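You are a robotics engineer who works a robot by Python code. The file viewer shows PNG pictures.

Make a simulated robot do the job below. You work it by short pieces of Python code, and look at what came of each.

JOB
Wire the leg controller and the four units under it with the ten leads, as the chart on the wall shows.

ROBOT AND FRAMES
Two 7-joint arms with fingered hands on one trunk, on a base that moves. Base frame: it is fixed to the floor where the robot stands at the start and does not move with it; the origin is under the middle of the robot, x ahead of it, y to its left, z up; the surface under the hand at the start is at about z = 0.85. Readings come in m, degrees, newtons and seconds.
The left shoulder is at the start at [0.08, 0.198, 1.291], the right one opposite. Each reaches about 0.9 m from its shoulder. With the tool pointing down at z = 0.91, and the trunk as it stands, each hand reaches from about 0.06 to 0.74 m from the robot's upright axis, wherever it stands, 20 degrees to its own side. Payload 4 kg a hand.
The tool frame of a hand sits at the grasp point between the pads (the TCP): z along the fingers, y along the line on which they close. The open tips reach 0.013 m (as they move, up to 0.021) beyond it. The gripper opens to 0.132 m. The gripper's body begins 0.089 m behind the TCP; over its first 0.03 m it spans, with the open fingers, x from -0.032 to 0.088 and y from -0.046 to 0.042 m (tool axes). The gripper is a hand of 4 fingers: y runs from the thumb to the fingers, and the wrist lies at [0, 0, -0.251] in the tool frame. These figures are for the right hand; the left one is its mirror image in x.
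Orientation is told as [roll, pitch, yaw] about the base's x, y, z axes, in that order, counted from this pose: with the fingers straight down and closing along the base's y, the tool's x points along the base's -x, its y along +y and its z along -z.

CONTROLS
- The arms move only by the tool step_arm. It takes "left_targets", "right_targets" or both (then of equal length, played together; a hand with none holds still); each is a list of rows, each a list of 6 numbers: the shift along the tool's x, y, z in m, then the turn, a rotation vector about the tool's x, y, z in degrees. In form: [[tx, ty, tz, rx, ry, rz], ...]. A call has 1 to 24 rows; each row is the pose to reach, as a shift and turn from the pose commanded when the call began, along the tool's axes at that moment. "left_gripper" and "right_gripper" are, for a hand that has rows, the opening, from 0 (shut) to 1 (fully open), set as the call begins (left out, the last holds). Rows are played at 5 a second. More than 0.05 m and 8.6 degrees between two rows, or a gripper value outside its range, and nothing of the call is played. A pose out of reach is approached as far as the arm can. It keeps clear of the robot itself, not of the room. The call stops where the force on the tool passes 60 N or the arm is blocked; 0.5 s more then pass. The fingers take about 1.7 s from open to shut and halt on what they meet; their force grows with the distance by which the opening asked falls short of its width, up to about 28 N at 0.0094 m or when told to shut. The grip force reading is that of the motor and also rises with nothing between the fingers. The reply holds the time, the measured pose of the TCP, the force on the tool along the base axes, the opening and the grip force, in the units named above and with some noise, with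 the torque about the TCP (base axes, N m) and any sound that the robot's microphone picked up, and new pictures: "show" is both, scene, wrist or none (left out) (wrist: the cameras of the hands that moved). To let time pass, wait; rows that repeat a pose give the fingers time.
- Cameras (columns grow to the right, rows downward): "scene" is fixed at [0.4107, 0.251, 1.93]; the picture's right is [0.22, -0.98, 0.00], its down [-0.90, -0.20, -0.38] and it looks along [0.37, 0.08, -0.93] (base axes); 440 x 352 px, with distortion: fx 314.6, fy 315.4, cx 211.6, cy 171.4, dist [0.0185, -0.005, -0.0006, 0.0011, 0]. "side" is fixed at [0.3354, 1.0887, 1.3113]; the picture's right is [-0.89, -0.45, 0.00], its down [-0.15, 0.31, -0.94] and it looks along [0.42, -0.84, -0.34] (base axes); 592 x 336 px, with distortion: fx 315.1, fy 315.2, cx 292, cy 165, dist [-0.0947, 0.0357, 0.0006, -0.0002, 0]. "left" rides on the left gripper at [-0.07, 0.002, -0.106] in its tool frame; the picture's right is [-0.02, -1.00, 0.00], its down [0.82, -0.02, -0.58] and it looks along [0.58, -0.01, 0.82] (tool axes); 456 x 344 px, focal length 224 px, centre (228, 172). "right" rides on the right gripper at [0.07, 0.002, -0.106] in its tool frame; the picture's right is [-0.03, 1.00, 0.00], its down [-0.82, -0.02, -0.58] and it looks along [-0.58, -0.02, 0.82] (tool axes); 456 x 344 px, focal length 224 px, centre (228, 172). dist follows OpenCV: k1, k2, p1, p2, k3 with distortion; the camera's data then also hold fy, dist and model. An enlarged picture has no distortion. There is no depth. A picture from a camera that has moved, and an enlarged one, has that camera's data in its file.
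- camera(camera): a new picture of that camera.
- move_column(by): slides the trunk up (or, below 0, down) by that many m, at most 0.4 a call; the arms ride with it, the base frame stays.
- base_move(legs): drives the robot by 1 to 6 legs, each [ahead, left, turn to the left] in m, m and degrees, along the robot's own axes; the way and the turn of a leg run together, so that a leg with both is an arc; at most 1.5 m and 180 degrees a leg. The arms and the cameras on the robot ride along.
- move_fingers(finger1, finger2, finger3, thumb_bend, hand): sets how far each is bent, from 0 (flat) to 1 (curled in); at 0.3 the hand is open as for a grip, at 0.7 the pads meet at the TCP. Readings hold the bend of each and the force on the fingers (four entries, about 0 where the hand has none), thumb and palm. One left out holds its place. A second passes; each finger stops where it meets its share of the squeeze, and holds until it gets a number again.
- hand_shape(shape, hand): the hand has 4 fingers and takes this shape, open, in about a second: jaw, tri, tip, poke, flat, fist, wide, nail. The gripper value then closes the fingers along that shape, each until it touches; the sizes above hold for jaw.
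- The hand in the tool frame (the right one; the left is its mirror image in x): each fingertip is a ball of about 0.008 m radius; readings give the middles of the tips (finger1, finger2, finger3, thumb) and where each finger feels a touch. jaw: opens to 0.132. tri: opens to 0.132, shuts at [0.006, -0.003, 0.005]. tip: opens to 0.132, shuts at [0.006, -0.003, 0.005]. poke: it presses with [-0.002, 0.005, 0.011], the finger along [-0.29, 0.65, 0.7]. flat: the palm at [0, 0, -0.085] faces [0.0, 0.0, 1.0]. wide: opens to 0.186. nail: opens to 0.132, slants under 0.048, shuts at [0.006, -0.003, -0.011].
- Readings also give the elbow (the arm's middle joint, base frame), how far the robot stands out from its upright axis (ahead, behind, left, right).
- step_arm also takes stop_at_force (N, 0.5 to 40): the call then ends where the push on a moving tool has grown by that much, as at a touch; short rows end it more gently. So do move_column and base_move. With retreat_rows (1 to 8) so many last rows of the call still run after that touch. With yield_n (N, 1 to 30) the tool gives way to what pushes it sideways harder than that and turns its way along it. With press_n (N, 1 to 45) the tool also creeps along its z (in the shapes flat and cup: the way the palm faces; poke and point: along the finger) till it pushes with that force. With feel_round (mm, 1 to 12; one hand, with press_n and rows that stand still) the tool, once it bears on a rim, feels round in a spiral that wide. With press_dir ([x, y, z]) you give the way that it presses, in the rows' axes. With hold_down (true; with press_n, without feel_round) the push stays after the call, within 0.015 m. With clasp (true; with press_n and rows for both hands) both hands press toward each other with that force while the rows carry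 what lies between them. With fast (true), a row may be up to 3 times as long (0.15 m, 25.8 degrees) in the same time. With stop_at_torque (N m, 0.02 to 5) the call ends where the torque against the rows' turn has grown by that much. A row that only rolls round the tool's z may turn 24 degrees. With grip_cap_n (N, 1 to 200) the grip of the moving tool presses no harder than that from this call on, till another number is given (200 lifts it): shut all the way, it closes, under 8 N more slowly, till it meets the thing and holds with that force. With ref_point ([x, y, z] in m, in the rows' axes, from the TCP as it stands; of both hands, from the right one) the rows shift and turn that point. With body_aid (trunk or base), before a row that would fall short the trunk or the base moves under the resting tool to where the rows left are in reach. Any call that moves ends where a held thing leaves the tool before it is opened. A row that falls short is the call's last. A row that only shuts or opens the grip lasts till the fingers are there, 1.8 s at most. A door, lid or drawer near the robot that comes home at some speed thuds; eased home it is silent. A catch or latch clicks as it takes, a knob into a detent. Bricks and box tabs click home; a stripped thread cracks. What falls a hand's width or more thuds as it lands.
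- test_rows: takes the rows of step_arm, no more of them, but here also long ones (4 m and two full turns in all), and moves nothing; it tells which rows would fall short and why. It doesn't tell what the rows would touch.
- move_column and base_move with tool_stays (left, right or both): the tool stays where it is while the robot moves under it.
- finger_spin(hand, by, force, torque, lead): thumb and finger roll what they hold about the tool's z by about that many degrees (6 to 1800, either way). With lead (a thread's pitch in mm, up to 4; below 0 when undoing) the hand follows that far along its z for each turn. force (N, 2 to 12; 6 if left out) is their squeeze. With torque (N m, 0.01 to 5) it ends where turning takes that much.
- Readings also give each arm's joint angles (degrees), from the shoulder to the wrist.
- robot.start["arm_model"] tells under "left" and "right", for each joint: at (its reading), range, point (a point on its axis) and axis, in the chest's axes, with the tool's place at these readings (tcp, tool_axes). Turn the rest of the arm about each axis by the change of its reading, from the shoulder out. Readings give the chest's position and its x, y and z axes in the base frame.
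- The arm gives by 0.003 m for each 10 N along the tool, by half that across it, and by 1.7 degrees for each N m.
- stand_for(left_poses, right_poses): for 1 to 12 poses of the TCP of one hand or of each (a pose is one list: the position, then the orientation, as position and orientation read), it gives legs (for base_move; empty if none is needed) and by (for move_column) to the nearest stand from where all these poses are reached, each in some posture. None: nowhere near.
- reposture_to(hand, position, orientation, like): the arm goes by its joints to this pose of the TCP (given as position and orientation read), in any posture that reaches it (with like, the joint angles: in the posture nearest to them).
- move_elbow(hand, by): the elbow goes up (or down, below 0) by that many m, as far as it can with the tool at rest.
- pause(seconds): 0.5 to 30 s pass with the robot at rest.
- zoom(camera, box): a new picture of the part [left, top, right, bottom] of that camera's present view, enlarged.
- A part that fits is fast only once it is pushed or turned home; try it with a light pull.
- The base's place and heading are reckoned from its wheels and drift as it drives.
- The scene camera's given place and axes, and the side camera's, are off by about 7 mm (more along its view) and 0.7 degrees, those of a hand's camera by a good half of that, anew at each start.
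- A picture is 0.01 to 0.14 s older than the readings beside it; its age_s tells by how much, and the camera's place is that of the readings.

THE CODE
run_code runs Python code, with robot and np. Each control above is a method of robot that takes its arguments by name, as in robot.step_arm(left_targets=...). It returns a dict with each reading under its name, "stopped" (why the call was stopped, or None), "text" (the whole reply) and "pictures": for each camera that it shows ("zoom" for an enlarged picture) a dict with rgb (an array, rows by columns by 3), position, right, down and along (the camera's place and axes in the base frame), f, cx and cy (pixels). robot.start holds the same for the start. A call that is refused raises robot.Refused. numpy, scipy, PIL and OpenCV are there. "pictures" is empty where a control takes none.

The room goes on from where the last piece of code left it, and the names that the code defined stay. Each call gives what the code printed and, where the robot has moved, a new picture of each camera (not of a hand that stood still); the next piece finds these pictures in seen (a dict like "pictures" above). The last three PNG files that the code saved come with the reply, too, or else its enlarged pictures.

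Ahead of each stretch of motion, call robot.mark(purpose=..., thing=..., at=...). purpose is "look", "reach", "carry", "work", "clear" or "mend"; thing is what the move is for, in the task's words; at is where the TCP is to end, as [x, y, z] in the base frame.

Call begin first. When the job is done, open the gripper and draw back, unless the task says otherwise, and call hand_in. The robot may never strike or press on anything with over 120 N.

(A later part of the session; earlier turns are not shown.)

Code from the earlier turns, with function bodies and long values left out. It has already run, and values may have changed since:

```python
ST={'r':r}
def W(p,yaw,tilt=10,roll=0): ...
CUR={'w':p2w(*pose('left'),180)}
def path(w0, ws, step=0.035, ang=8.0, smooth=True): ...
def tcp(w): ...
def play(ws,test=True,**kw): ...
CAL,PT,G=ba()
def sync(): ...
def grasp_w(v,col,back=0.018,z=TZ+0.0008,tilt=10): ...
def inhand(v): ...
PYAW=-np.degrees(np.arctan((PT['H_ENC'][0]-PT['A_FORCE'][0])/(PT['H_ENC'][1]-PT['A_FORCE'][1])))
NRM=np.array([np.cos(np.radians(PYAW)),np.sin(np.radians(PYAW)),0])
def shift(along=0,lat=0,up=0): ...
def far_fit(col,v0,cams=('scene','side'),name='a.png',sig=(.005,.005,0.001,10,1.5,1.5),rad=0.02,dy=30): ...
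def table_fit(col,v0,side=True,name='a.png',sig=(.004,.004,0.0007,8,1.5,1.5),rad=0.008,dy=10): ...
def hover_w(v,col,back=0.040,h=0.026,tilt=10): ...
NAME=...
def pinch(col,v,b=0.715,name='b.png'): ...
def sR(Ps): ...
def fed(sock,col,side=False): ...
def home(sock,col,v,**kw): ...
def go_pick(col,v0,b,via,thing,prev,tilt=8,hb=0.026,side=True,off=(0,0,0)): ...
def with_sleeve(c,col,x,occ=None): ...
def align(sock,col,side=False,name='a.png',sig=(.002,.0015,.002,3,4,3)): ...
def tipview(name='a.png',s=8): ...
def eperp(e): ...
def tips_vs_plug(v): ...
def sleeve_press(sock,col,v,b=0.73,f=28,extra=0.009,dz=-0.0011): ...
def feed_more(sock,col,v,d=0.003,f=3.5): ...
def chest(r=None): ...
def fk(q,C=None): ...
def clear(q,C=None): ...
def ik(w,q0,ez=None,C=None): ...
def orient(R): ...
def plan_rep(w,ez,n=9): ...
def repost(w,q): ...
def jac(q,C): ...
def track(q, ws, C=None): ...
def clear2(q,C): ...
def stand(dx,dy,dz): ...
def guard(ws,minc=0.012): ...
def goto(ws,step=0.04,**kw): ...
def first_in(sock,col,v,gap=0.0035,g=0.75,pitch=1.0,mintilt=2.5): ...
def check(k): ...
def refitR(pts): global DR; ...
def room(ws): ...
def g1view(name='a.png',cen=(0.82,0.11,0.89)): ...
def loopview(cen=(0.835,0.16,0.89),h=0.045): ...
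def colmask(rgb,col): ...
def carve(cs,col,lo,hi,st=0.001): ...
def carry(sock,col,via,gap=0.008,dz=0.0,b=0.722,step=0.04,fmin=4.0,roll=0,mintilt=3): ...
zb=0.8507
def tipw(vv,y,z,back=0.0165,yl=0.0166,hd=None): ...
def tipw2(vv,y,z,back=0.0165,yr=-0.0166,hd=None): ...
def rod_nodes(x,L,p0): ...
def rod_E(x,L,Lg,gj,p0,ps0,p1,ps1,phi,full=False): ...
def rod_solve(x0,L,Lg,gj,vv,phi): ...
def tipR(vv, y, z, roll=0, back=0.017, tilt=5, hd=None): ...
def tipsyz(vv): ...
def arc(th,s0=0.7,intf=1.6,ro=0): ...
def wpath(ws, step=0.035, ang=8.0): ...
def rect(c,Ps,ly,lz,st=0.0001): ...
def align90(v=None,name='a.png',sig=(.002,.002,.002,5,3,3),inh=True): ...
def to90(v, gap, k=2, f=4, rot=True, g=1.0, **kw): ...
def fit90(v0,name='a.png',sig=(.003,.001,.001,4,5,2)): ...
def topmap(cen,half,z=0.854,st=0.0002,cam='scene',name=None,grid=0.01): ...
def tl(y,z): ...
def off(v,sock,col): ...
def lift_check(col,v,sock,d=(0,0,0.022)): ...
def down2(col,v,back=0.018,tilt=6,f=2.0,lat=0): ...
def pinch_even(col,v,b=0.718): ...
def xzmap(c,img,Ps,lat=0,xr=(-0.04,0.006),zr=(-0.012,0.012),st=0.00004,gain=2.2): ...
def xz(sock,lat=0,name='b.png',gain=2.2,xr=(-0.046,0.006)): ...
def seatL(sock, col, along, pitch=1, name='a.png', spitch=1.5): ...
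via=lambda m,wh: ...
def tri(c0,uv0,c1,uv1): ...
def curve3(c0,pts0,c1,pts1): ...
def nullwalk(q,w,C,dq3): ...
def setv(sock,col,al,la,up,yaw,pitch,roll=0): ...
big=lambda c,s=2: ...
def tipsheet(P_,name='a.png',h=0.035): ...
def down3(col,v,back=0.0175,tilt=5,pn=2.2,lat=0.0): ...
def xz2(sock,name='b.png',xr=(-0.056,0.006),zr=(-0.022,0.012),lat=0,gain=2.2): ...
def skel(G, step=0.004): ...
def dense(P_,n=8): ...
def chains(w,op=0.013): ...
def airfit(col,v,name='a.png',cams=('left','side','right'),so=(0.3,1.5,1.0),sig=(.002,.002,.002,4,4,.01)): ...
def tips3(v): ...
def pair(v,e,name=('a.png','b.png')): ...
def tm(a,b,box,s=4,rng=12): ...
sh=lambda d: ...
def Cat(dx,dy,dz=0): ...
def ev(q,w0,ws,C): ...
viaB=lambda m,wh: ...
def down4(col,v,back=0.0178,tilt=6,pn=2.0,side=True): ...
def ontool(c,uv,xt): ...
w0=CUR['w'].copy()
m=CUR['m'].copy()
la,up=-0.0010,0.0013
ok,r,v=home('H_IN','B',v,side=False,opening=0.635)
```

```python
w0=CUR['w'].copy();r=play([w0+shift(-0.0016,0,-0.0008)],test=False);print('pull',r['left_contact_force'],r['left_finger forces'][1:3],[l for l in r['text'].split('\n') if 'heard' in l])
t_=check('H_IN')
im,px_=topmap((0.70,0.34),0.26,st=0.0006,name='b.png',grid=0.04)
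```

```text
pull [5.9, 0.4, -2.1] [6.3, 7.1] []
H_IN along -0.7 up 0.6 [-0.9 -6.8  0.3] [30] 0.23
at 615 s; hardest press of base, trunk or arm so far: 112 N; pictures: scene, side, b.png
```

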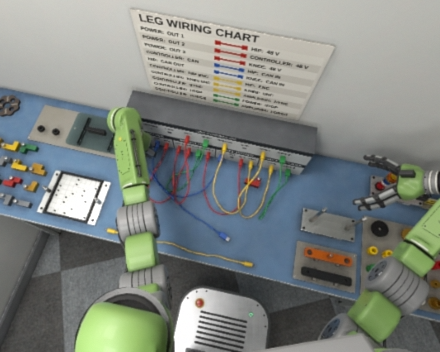

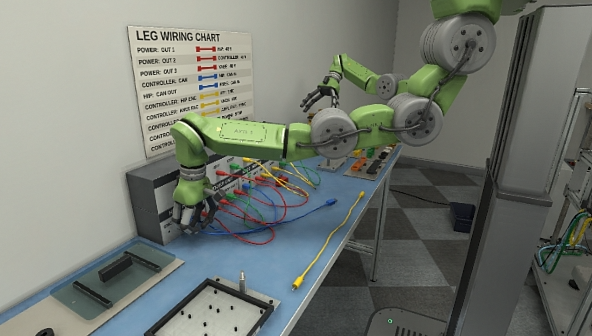

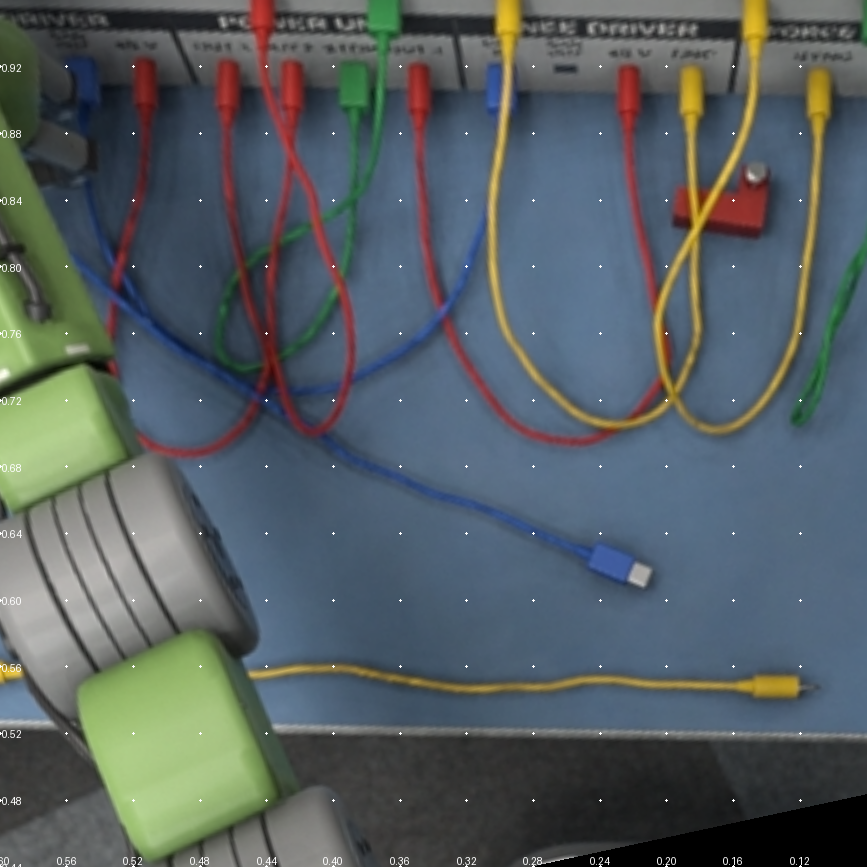

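```python
vB2R=far_fit('B',np.r_[0.618,0.221,zb+0.006,-113,0,0],rad=0.008,dy=8,name='a.png')
q=np.array(ST['r']['left_joint angles']);m=sync();C0=chest();gB=grasp_w(vB2R,'B',tilt=6);wh=hover_w(vB2R,'B',back=0.026,h=0.028,tilt=6)
for dx,dy,dz in ((0,0,0),(-0.01,-0.05,0),(-0.022,-0.114,0),(-0.04,0,0)):
  for vias in ([W([0.80,0.55,0.99],-10,5),W([0.76,0.36,1.0],-60,5),W([0.70,0.25,0.94],-100,6)],[W([0.80,0.55,0.99],-10,5),W([0.76,0.30,1.02],-60,5),W([0.70,0.20,0.94],-100,6),W([0.64,0.21,0.90],-110,6)]):
    C=Cat(dx,dy,dz);m0=m+[-0.03,0,0.05,0,0,0]+np.array([dx,dy,0,0,0,0]);q0=track(q,[m0]*4,C)[-1][0]
    P=path(m0,vias+[wh],step=0.04)+path(wh,[gB],step=0.02);o=track(q0,P,C);print((dx,dy),[round(a[2]*1e3) for a in o],o[-1][0].round(0),round(max(a[1] for a in o),1))
```

```text
plug [   0.6167    0.2215    0.8571 -112.4267    0.5834    0.194 ] edges [101, 101] res 0.13 q 0.42
(0, 0) [135, 115, 100, 87, 76, 67, 56, 47, 40, 36, 35, 37, 41, 45, 49, 50, 52] [ -13.  -34.   60.   82.   61. -140. -134.] 0.0
(0, 0) [135, 116, 99, 83, 71, 59, 49, 43, 42, 43, 46, 50, 55, 59, 59, 49, 50, 52] [ -13.  -34.   60.   82.   61. -140. -134.] 0.0
(-0.01, -0.05) [148, 137, 125, 112, 101, 89, 78, 69, 58, 49, 41, 34, 29, 26, 27, 29, 30] [  -4.  -32.   59.   82.   62. -143. -141.] 0.0
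(-0.01, -0.05) [148, 136, 120, 106, 92, 80, 68, 57, 49, 44, 41, 40, 41, 42, 39, 27, 29, 30] [  -4.  -32.   58.   82.   62. -143. -141.] 0.0
(-0.022, -0.114) [164, 173, 168, 157, 145, 132, 119, 108, 96, 85, 74, 65, 54, 41, 26, 15, 17, 19] [   7.  -29.   58.   79.   64. -145. -151.] 0.0
(-0.022, -0.114) [165, 171, 162, 147, 131, 116, 101, 88, 77, 65, 55, 47, 39, 30, 18, 16, 18, 20] [   7.  -29.   57.   80.   64. -146. -150.] 0.0
(-0.04, 0) [150, 141, 130, 119, 109, 100, 90, 81, 74, 67, 62, 57, 52, 47, 46, 47, 49] [ -12.  -25.   59.   73.   60. -139. -136.] 0.0
(-0.04, 0) [150, 140, 127, 115, 104, 93, 84, 78, 73, 69, 67, 65, 64, 60, 55, 46, 47, 49] [ -12.  -25.   59.   74.   60. -139. -136.] 0.0
at 615 s; hardest press of base, trunk or arm so far: 112 N; pictures: a.png
```

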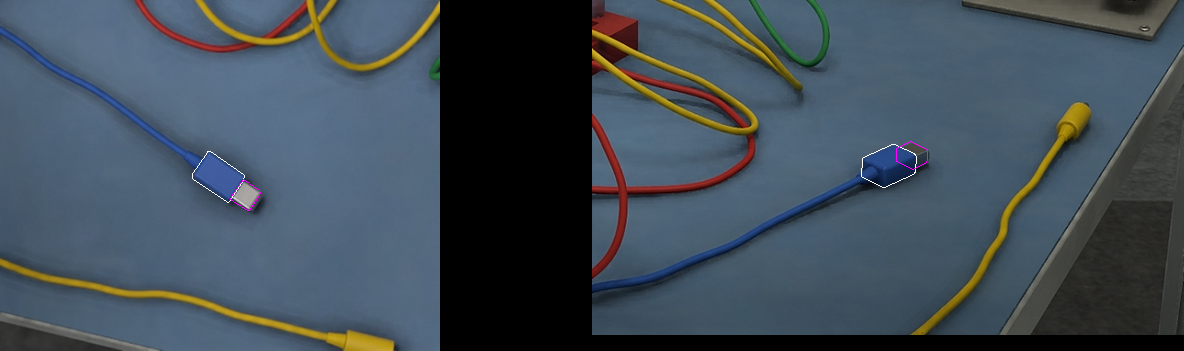

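```python
viaB=lambda m,wh:[m+[-0.012,0,0.035,0,0,0],W([0.795,0.55,0.99],-10,5),W([0.758,0.32,1.005],-60,5),W([0.695,0.225,0.94],-100,6)]
v=go_pick('B',vB2R,0.642,viaB,'blue lead plug for CONTROLLER CAN','blue plug in HIP CAN IN',tilt=6)
print(v,inhand(v),ST['r']['left_joint angles'],clear2(np.array(ST['r']['left_joint angles']),chest()))
```

```text
column room min 38 mm at row 11/16, end q [ -12.  -36.   67.   80.   65. -146. -130.] max err 0.0
[0.5, -0.2, -0.3] [[0.0174, 0.0185, 0.0051], [0.0178, -0.0191, 0.0052]]
plug [   0.6175    0.2196    0.857  -112.3957    1.6389   -0.162 ] edges [86, 93] res 0.2 offs [0.8 1.4]
[   0.6175    0.2196    0.857  -112.3957    1.6389   -0.162 ] (array([ 0.0264, -0.0016, -0.0307]), np.float64(-0.2042952488809533)) [-11.7, -38.1, 71.2, 76.3, 62.4, -143.1, -132.8] 0.04911932131494088
at 620 s; hardest press of base, trunk or arm so far: 112 N; pictures: scene, left, side, a.png
```

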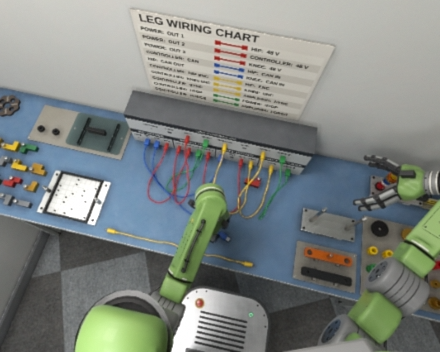

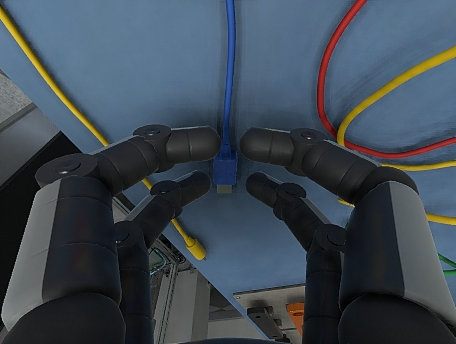

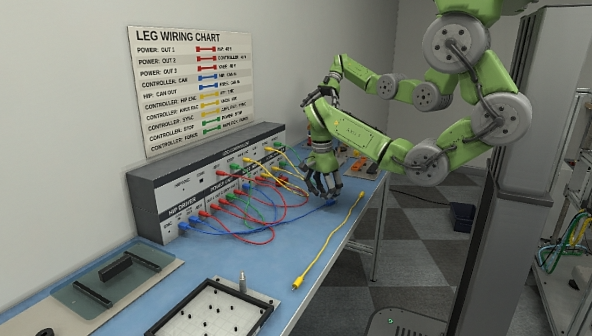

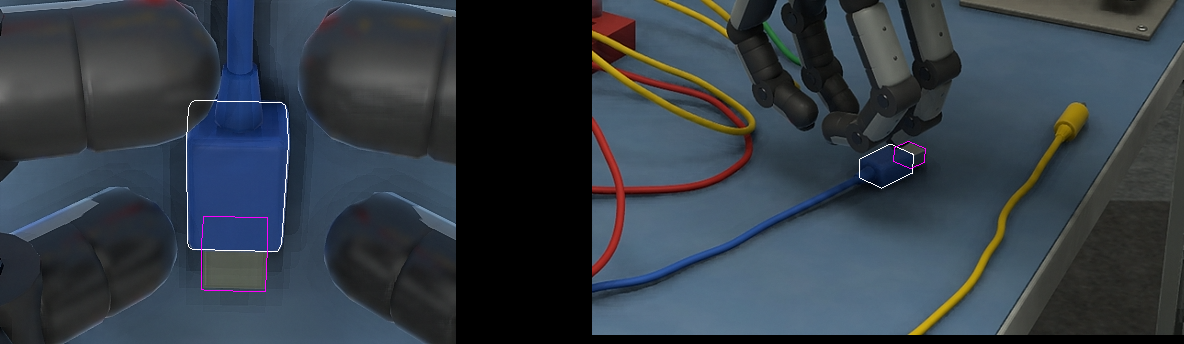

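```python
v=down4('B',v,pn=1.5);print(clear2(np.array(ST['r']['left_joint angles']),chest()))
```

```text
column room min 51 mm at row 1/3, end q [ -13.  -36.   65.   77.   58. -137. -136.] max err 0.0
down [   0.6224    0.2412    0.8613 -112.4276    6.2641    0.2143] [-1.6, -0.1, 3.4] [0.1, 3.3, 0.2, 0.1, 0.0, 0.0] [None, [0.0139, 0.0162, 0.0156], None, None]
plug [   0.6158    0.2203    0.8572 -112.1184    4.0501    0.1951] edges [80, 7] res 0.25 offs [-0.5 -0.9]
inhand (array([ 0.0219,  0.0019, -0.0041]), np.float64(0.3092492960085451))
right tip back 22.0 y -18.2 z 9.3
left tip back 21.2 y 15.2 z 9.9
0.050126453996082405
at 623 s; hardest press of base, trunk or arm so far: 112 N; pictures: scene, left, side, a.png
```

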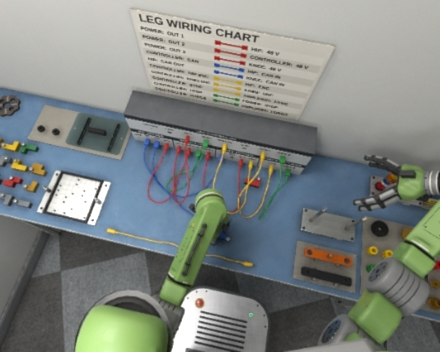

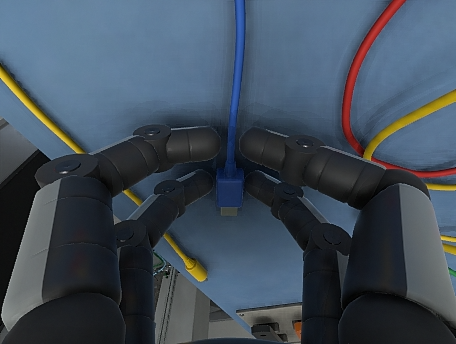

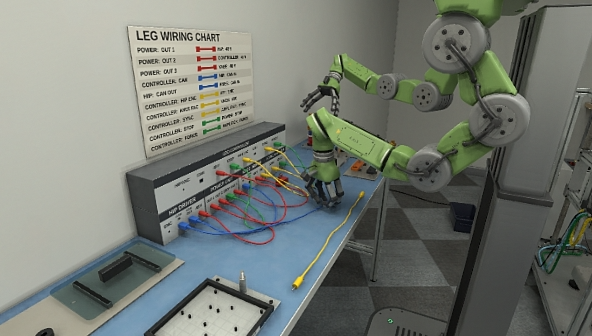

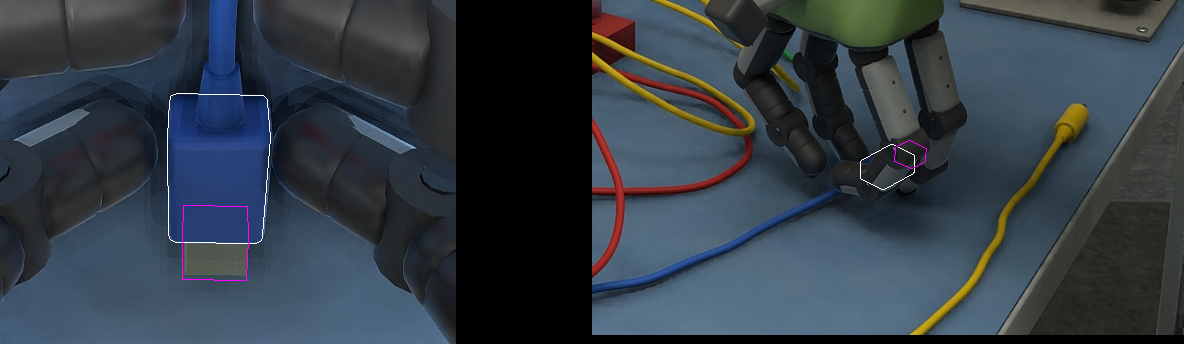

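```python
m=sync();a=np.radians(v[3]);u=np.array([np.cos(a),np.sin(a),0]);n=np.array([-np.sin(a),np.cos(a),0])
r=play([m+np.r_[u*0.0015+n*0.0006+[0,0,0.001],0,0,0],m+np.r_[u*0.0022+n*0.0008+[0,0,0.0002],0,0,0]],test=False);print(r['left_contact_force'],r['left_finger forces'],CUR['m'])
v=table_fit('B',v,side=False,rad=0,sig=(.002,.002,0.0007,5,3,1.5));print(inhand(v));tipsyz(v)
```

```text
STOPPED stopped in row 2 (left hand): the held thing left the tool; the commanded pose is now the measured one
[0.5, 0.4, 1.3] [0.0, 0.0, 1.3, 0.1, 0.0, 0.0] [   0.6234    0.2412    0.8606 -112.3208    6.149     0.2139]
plug [   0.6158    0.2211    0.857  -112.5156    3.9686    0.4746] edges [86] res 0.26 offs []
(array([ 0.0215,  0.0006, -0.0036]), np.float64(-0.19481074711734436))
right tip back 21.3 y -18.5 z 9.0
left tip back 21.5 y 18.8 z 9.5
at 624 s; hardest press of base, trunk or arm so far: 112 N; pictures: scene, side, a.png
```

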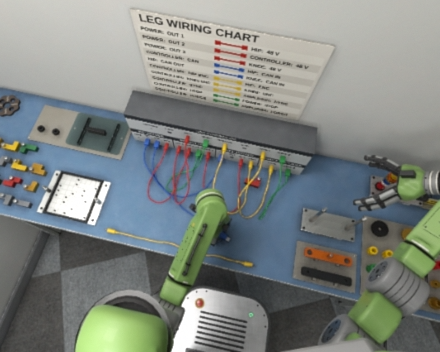

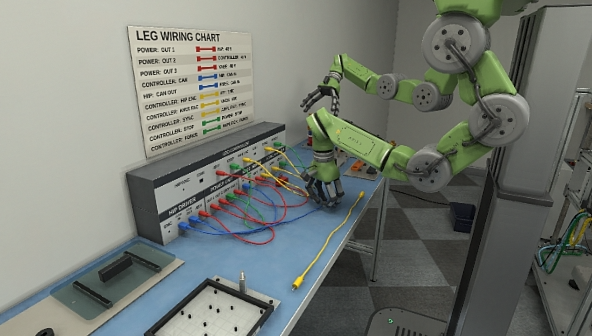

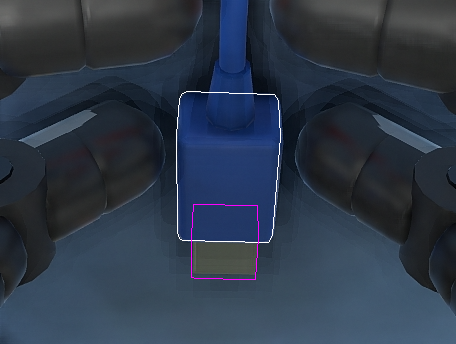

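```python
m=sync()
r=play([m+np.r_[u*0.002+[0,0,0.0005],0,0,0],m+np.r_[u*0.003+[0,0,-0.0002],0,0,0]],test=False);print(r['left_contact_force'],r['left_finger forces'],CUR['m'])
v=table_fit('B',v,side=False,rad=0,sig=(.002,.002,0.0007,5,3,1.5));ih=inhand(v);print(ih);tipsyz(v)
if 0.015<ih[0][0]<0.0198 and abs(ih[0][1])<0.002 and CUR['m'][2]<0.8615:
    v=pinch('B',v,0.725);print(ST['r'].get('left_touch'))
```

```text
[-1.2, 0.4, 4.1] [0.0, 3.8, 0.0, 0.1, 0.0, 0.0] [   0.6248    0.2353    0.8587 -112.2509    6.1909    0.2495]
plug [   0.6177    0.2199    0.8568 -112.4722    3.6443    0.1877] edges [85] res 0.25 offs []
(array([ 0.017 , -0.0008, -0.0019]), np.float64(-0.22127574793302074))
right tip back 16.9 y -17.1 z 7.2
left tip back 15.9 y 17.9 z 7.3
pinch [0.0, 13.8, 6.7, 0.0, 0.1, 0.1] [[0.017, 0.0171, 0.0071], [0.0183, -0.0109, 0.0067]] [-0.6, 1.1, 6.6]
plug [   0.6134    0.2206    0.8569 -112.6753    4.3316    1.6676] edges [60, 0] res 0.21 offs [0. 0.]
inhand (array([ 0.0178, -0.0025, -0.0039]), np.float64(-0.3831503620448302))
[None, [0.0156, 0.0143, 0.0111], [0.0177, -0.0048, 0.0054], None]
at 626 s; hardest press of base, trunk or arm so far: 112 N; pictures: scene, left, side, a.png, b.png
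```

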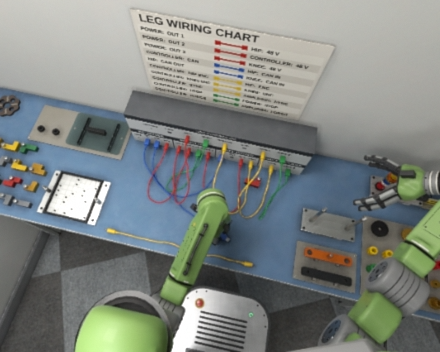

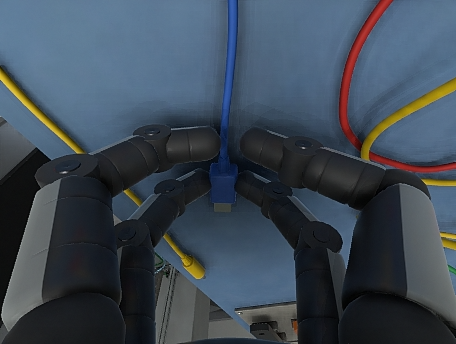

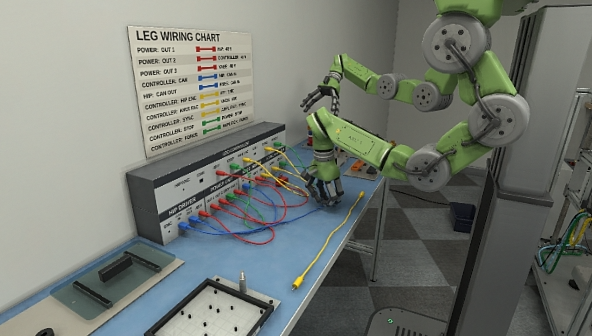

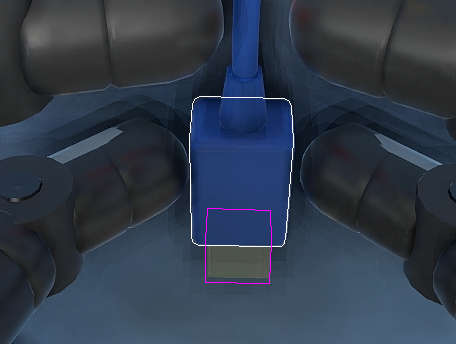

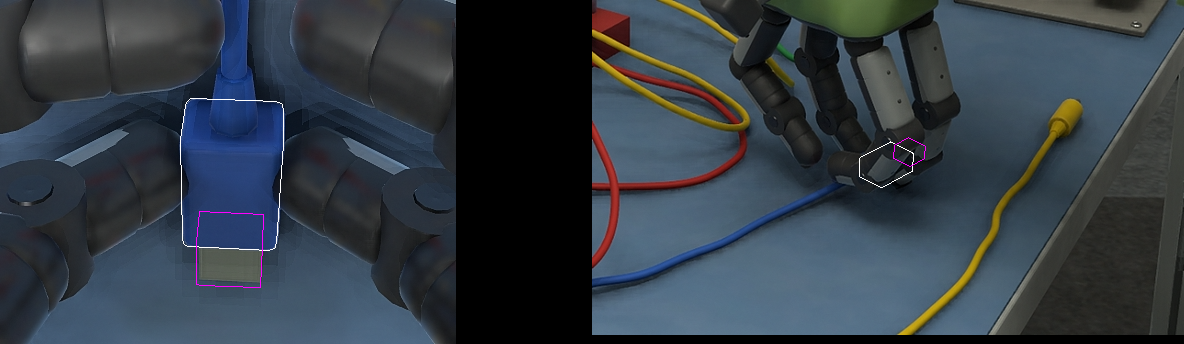

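```python
v[5]=0
r=lift_check('B',v,'C_CAN',d=(0.012,0.0,0.026))
if not r['stopped'] and min(r['left_finger forces'][1:3])>4:
    v=carry('C_CAN','B',lambda wt:[W([0.675,0.24,0.915],-90,6),W([0.74,0.31,0.965],-48,6),W([0.765,0.45,0.985],-10,6),wt+shift(-0.04,0,0.001)],gap=0.008,step=0.035,fmin=0)
    print(ST['r']['left_joint angles'],(CUR['m']-CUR['w'])[:3]*1e3);xz('C_CAN',xr=(-0.056,0.006),lat=-0.006)
```

```text
column room min 50 mm at row 2/2, end q [ -12.  -35.   70.   74.   62. -142. -133.] max err 0.0
lifted [-0.6, 0.1, -0.8] [5.9, 5.9] [[0.0185, 0.0183, 0.0074], [0.0183, -0.0109, 0.0067]] [None, [0.0186, 0.012, 0.0068], [0.0185, -0.0048, 0.0059], None]
column room min 22 mm at row 9/16, end q [  16.   14.   65.   28.   47. -127.  -61.] max err 0.1
arrived [0.4, -0.9, -0.3] [0.1, 6.0, 5.9, 0.0, 0.1, 0.1] [[0.0185, 0.0183, 0.0074], [0.0183, -0.0109, 0.0067]] [None, [0.0181, 0.0118, 0.0073], [0.0184, -0.0042, 0.0053], None] [ 0.8711  0.4897  0.9754 -0.5159  6.3353  0.1214]
selfloc [-1.13, ('sock', np.float64(-1.12))] area 0.97 e mm [-0.1  1.2 -1. ]
sleeve 0.1 mm -> pitch 2.8
angles [-0.2  2.8  4.3] moved in hand [ 0.1  0.7 -0.1] [0.7 2.9 4.3] [46, 43] 0.17 offs [ 0.2  0.2  0.  -0. ] [-0.85 -0.05]
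TIP from socket mm: along -9.4 lateral 1.0 up 0.5
[15.8, 13.0, 66.1, 29.4, 47.6, -128.1, -60.7] [-1.5837  1.2943 -1.0449]
at 630 s; hardest press of base, trunk or arm so far: 112 N; pictures: scene, left, side, a.png, b.png
```

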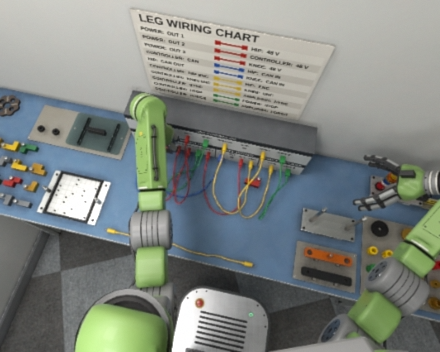

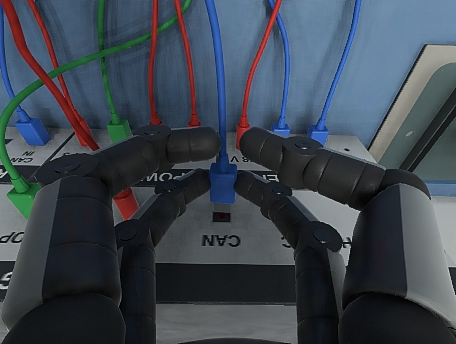

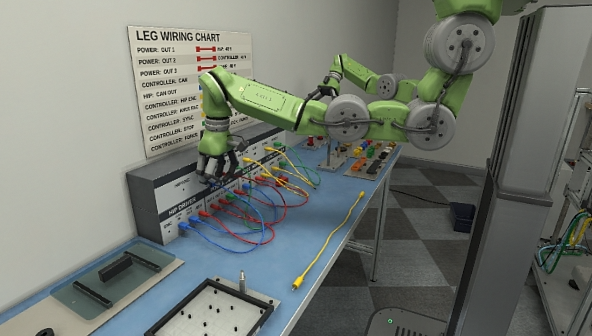

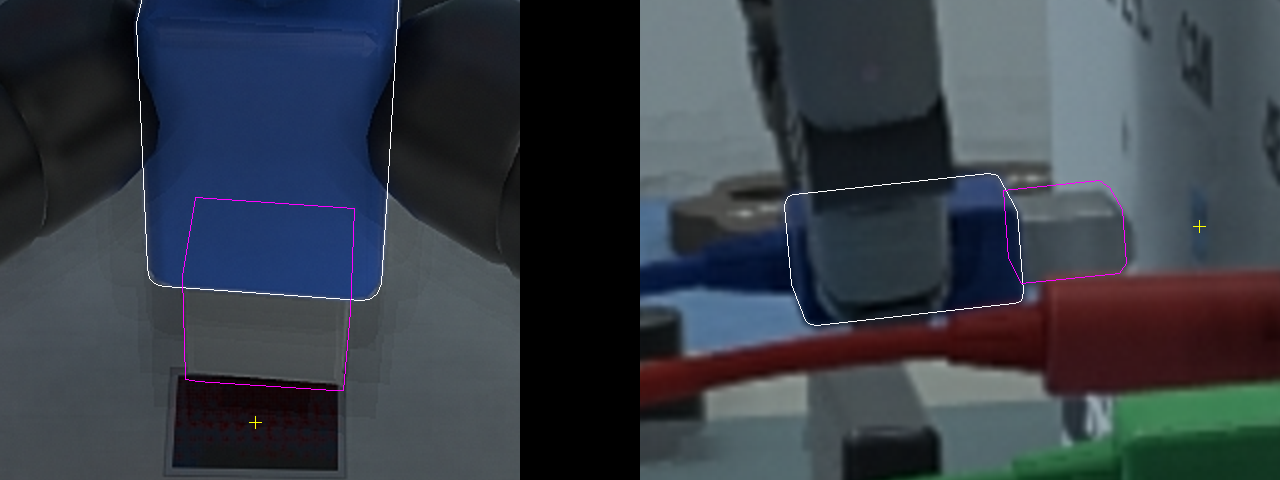

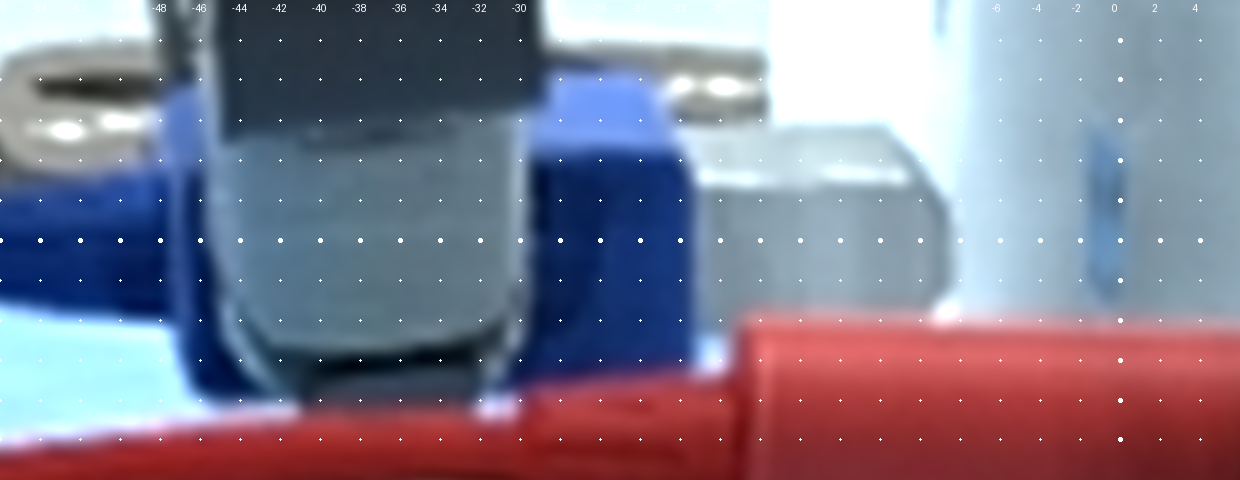

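```python
v_=v.copy();v_[:3]+=shift(0.0006,-0.0006,-0.0003)[:3]
r=first_in('C_CAN','B',v_,g=0.8,gap=0.003)
v,S=align('C_CAN','B');print(off(v,'C_CAN','B'),v[3:],(CUR['m']-CUR['w'])[:3]*1e3);xz('C_CAN',xr=(-0.056,0.006),lat=-0.006)
```

```text
asked [ 5.9 -0.   0.6] [-0.1 -1.8 -4.3] [0.5, -0.9, 0.0] [None, [0.0183, 0.0122, 0.0065], [0.0187, -0.0049, 0.0055], None]
selfloc [-0.75] area 0.55 e mm [-0.3  0.  -0.6]
sleeve 0.1 mm -> pitch 1.7
angles [0.  1.7 0.5] moved in hand [-0.3  0.1  0.2] [0.1 0.6 0.3] [53, 29] 0.24 offs [-0.1  1.1  0.  -0. ] [-0.97 -0.09]
TIP from socket mm: along -3.0 lateral 1.0 up 0.4
(np.float64(-3.04977308441832), np.float64(0.972173367844274), np.float64(0.3851854850799308)) [0.0009 1.6666 0.5326] [ 0.6879 -1.0332  0.1232]
at 631 s; hardest press of base, trunk or arm so far: 112 N; pictures: scene, left, side, a.png, b.png
```

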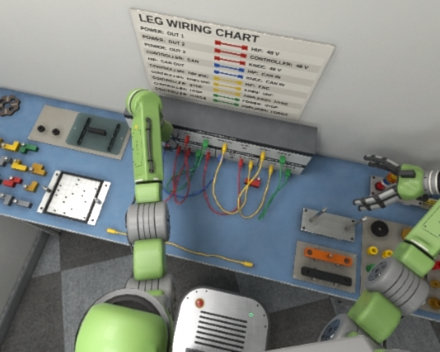

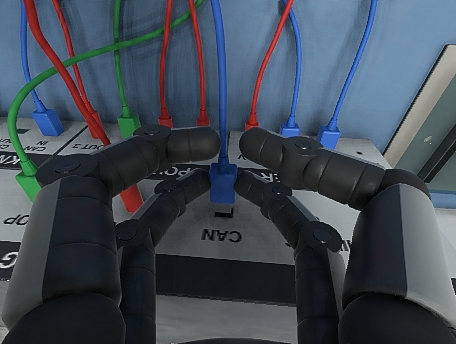

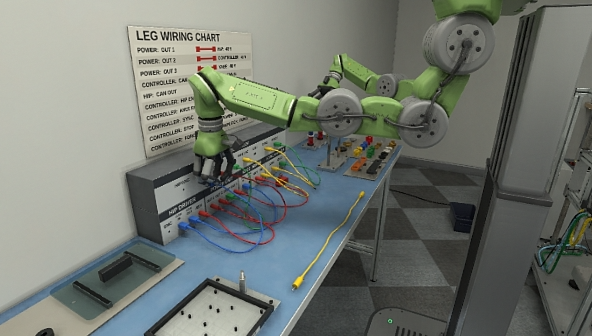

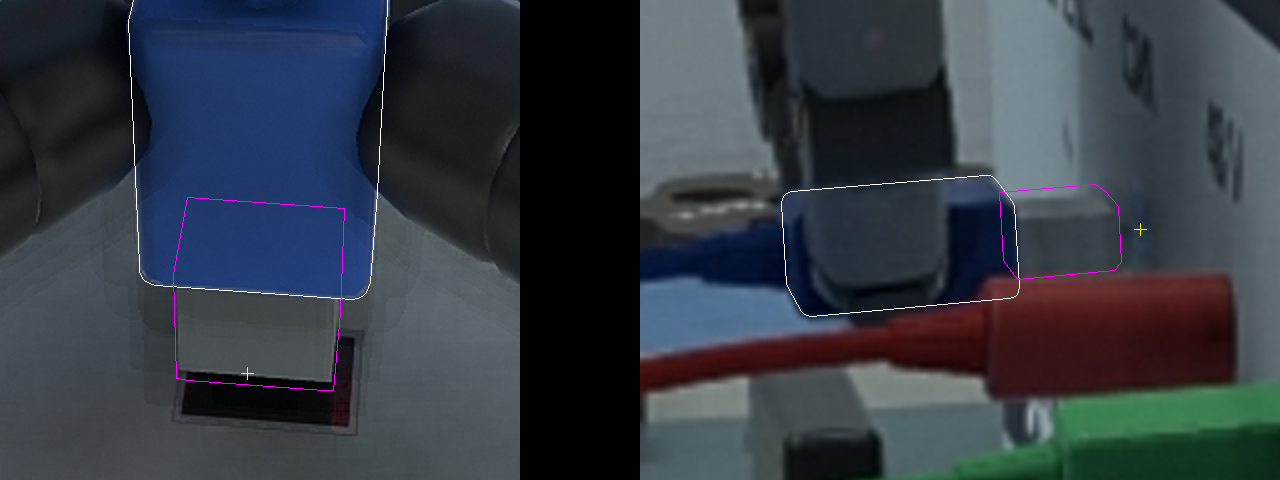

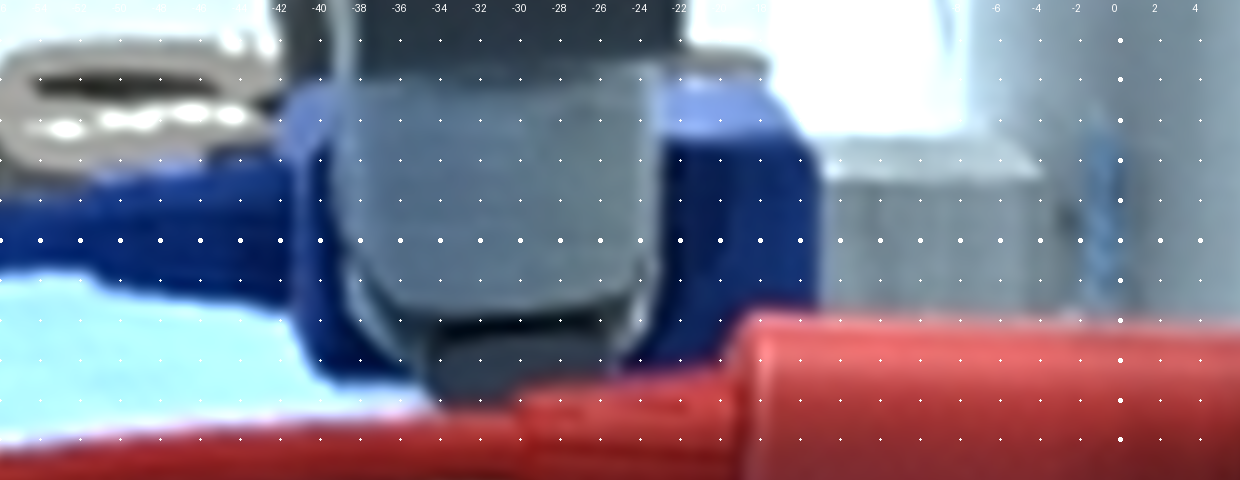

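```python
w0=CUR['w'].copy();m=CUR['m'].copy();la,up=0.0004,0.0003
robot.mark(purpose='work',thing='plug into '+NAME['C_CAN'],at=tcp(m+shift(0.011,la,up)))
r=play([w0+shift(d,la,up) for d in (0.0015,0.004,0.0075,0.0105,0.013)],test=False,stop_at_force=6.5);print(r['left_contact_force'],r['left_finger forces'][1:3],((CUR['m']-m)[:3]*1e3).round(1))
v=fed('C_CAN','B');xz('C_CAN',xr=(-0.056,0.006),lat=-0.006)
```

```text
STOPPED stopped in row 5 (left hand): the force on the tool changed by as much as was asked; the commanded pose now lies on the row's line, as far along as the tool got
[-0.6, 1.1, 1.4] [5.6, 6.4] [11.1  1.4  0.3]
sleeve 0.6 mm -> pitch 4.1
FRONT from socket mm: along -4.9 lateral 2.5 up 0.8 [0.8 4.1 0.6] [59, 28] 0.26 e [-0.1  0.  -0.1] offs [-0.  -1.7 -0.1  0.1]
at 633 s; hardest press of base, trunk or arm so far: 112 N; pictures: scene, left, side, a.png, b.png
```

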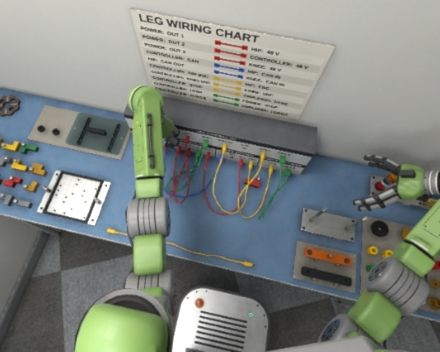

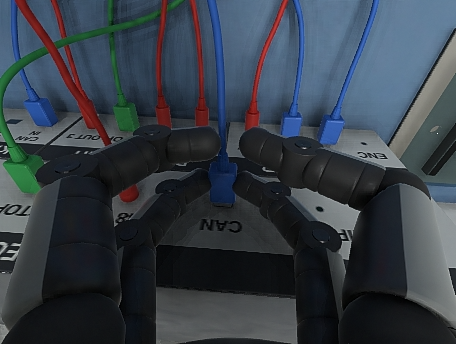

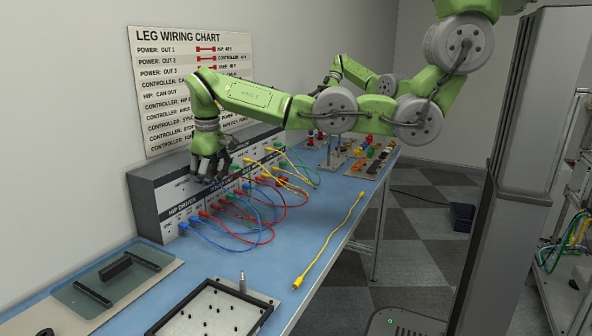

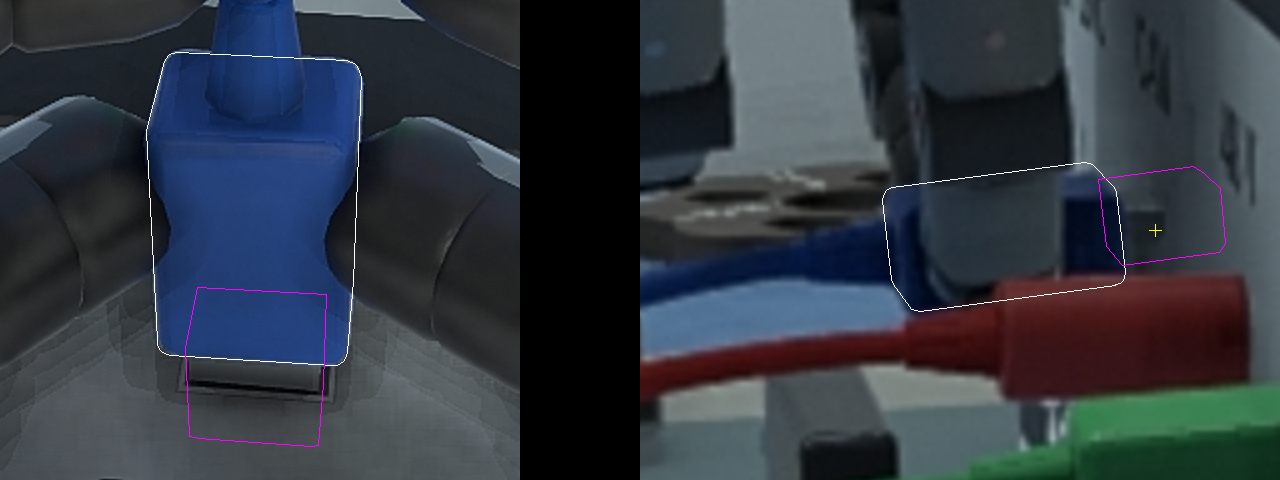

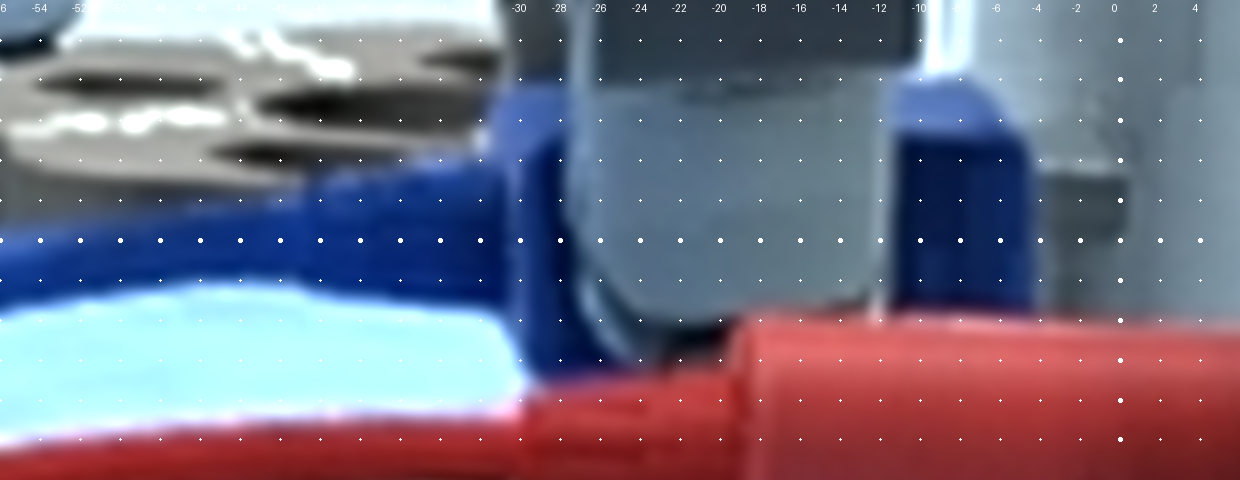

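```python
ok,r,v=home('C_CAN','B',v,side=False,opening=0.63);print(ok)
xz('C_CAN',xr=(-0.056,0.006),lat=-0.006)
```

```text
sleeve 0.4 mm -> pitch 4.4
FRONT from socket mm: along -5.1 lateral 1.5 up 1.3 [-0.9  4.4  1.3] [86, 28] 0.2 e [-0.2  0.  -0.4] offs [-0.2 -1.9 -0.1  0.1]
at sleeve, err [-0.7  0.7 -0. ]
sleeve [0.0, 7.7, 6.9, 0.1, 0.1, 0.1] [-1.9, -0.1, -0.3] [[0.0172, 0.0075, 0.0039], [0.0184, -0.0085, 0.0041]] [None, [0.0206, 0.0043, 0.003], [0.0187, -0.0027, 0.0029], None]
t 637.5 stopped: None
   contact_force [-21.4, -2.3, -2.2]
   finger forces [0.0, 18.0, 11.9, 0.0, 0.0, 0.1]
   fingertips [[-0.0182, 0.0126, -0.0106], [0.0179, 0.0088, 0.0037], [0.0183, -0.0077, 0.0041], [-0.0181, -0.012, -0.0109]]
  >> heard: snap
  >> hardest press of base, trunk or arm so far: 112 N
  >> stops so far: 1
moved [6.2 0.8 0.7] asked [15.1 -0.3  2.8]
no sleeve seen
FRONT from socket mm: along -0.3 lateral 1.6 up 1.6 [-1.1  4.8  0.3] [64, 31] 0.18 e [-0.4  0.  -0.8] offs [ 0.  -2.1 -0.1  0.2]
pull [5.6, -0.1, -2.9] [5.8, 6.0] []
no sleeve seen
FRONT from socket mm: along -0.0 lateral 2.5 up 1.4 [-0.3  0.7 -0.9] [68, 57] 0.27 e [-0.1  0.  -0.1] offs [ 0.3 -1.3 -0.   0.1]
True
at 638 s; hardest press of base, trunk or arm so far: 112 N; pictures: scene, left, side, a.png, b.png
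```

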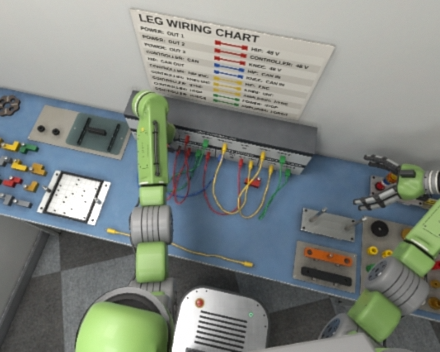

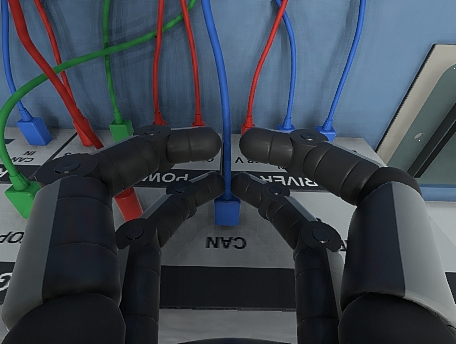

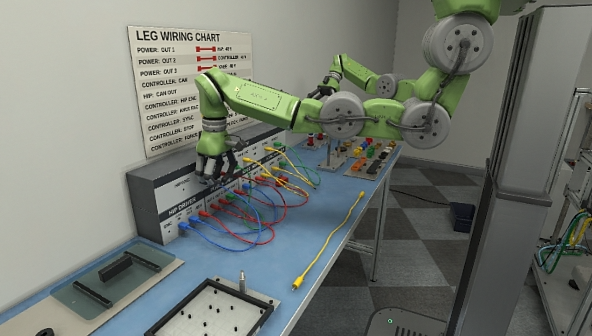

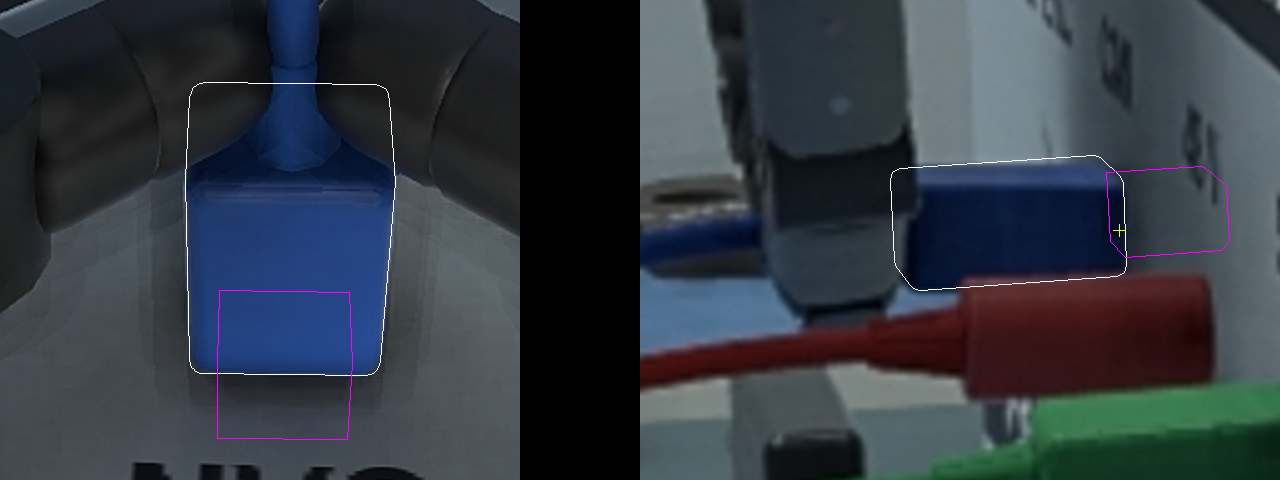

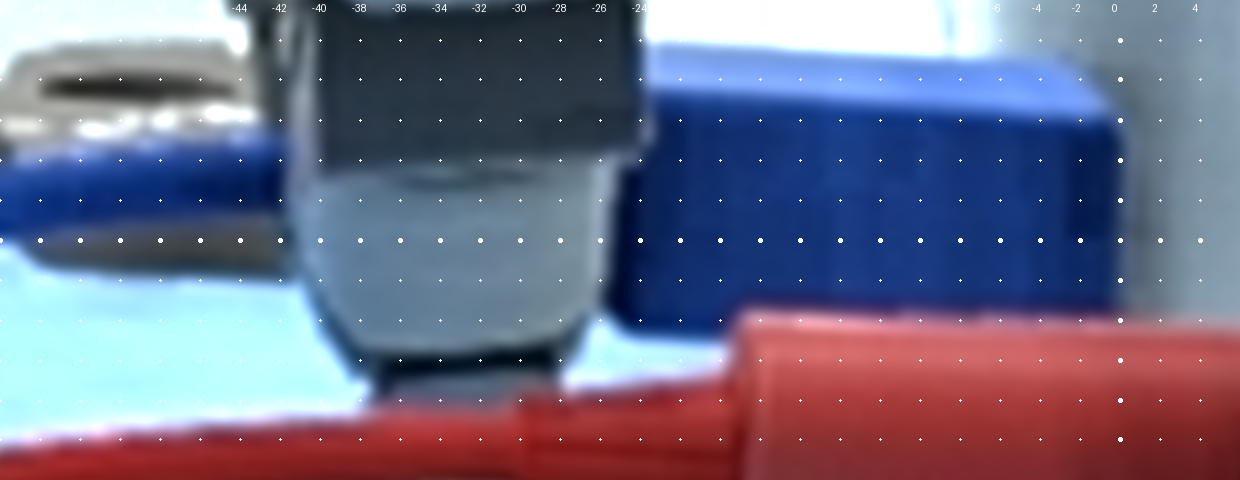

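```python
vY3L=far_fit('Y',np.r_[0.5566,0.6215,zb+0.0063,88.5,0,0],rad=0.006,dy=6,name='a.png')
q=np.array(ST['r']['left_joint angles']);m=sync();C0=chest();print(C0[0],ST['r']['right_joint angles'])
gY=grasp_w(vY3L,'Y',tilt=6);wh=hover_w(vY3L,'Y',back=0.026,h=0.028,tilt=6);wE=W(PT['H_ENC']-NRM*0.021,PYAW,6);wH=W(PT['C_HIPENC']-NRM*0.021,PYAW,6)
for dx,dy in ((-0.022,-0.114),(-0.04,-0.08),(-0.06,-0.05),(-0.08,0),(-0.1,0)):
    C=Cat(dx,dy);m0=W([0.80+dx,0.55+dy,1.0],20,5);q0=track(q,path(m,[W([0.80,0.55,1.0],20,5)]))[-1][0]
    P=path(m0,[W([0.64,0.60,0.93],75,6),wh],step=0.04)+path(wh,[gY],step=0.02);o=track(q0,P,C);print((dx,dy),[round(a[2]*1e3) for a in o],o[-1][0].round(0))
for dx,dy,dz in ((0,0,0),(0.015,0,0),(0.03,0,0),(0,0,-0.05)):
    C=Cat(dx,dy,dz);print((dx,dy,dz),[track(q,path(m,[w_+shift(-0.08),w_]),C)[-1][0][2:4].round(0) for w_ in (wE,wH)])
```

```text
plug [ 0.5566  0.6215  0.8568 88.5699 -1.1345  0.1213] edges [99, 94] res 0.09 q 0.42
[0.2605 0.1494 1.327 ] [31.1, 18.1, 64.8, 27.2, 153.0, 165.4, -75.2]
(-0.022, -0.114) [97, 90, 85, 78, 72, 68, 60, 46, 35, 38, 41] [  53.  -22.   79.   39.   33. -112.  -18.]
(-0.04, -0.08) [97, 89, 83, 78, 71, 64, 53, 35, 20, 23, 27] [  48.  -26.   82.   41.   33. -113.  -13.]
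(-0.06, -0.05) [98, 90, 84, 78, 74, 67, 54, 33, 11, 15, 19] [  43.  -29.   84.   41.   33. -113.   -8.]
(-0.08, 0) [98, 89, 81, 74, 67, 59, 48, 31, 17, 18, 19] [  35.  -35.   88.   42.   32. -113.   -0.]
(-0.1, 0) [100, 94, 88, 83, 78, 73, 62, 43, 25, 29, 31] [  33.  -30.   86.   39.   32. -113.    2.]
(0, 0, 0) [array([30., 22.]), array([54., 25.])]
(0.015, 0, 0) [array([36., 24.]), array([58., 26.])]
(0.03, 0, 0) [array([41., 26.]), array([62., 28.])]
(0, 0, -0.05) [array([38., 23.]), array([58., 22.])]
at 638 s; hardest press of base, trunk or arm so far: 112 N; pictures: a.png
```

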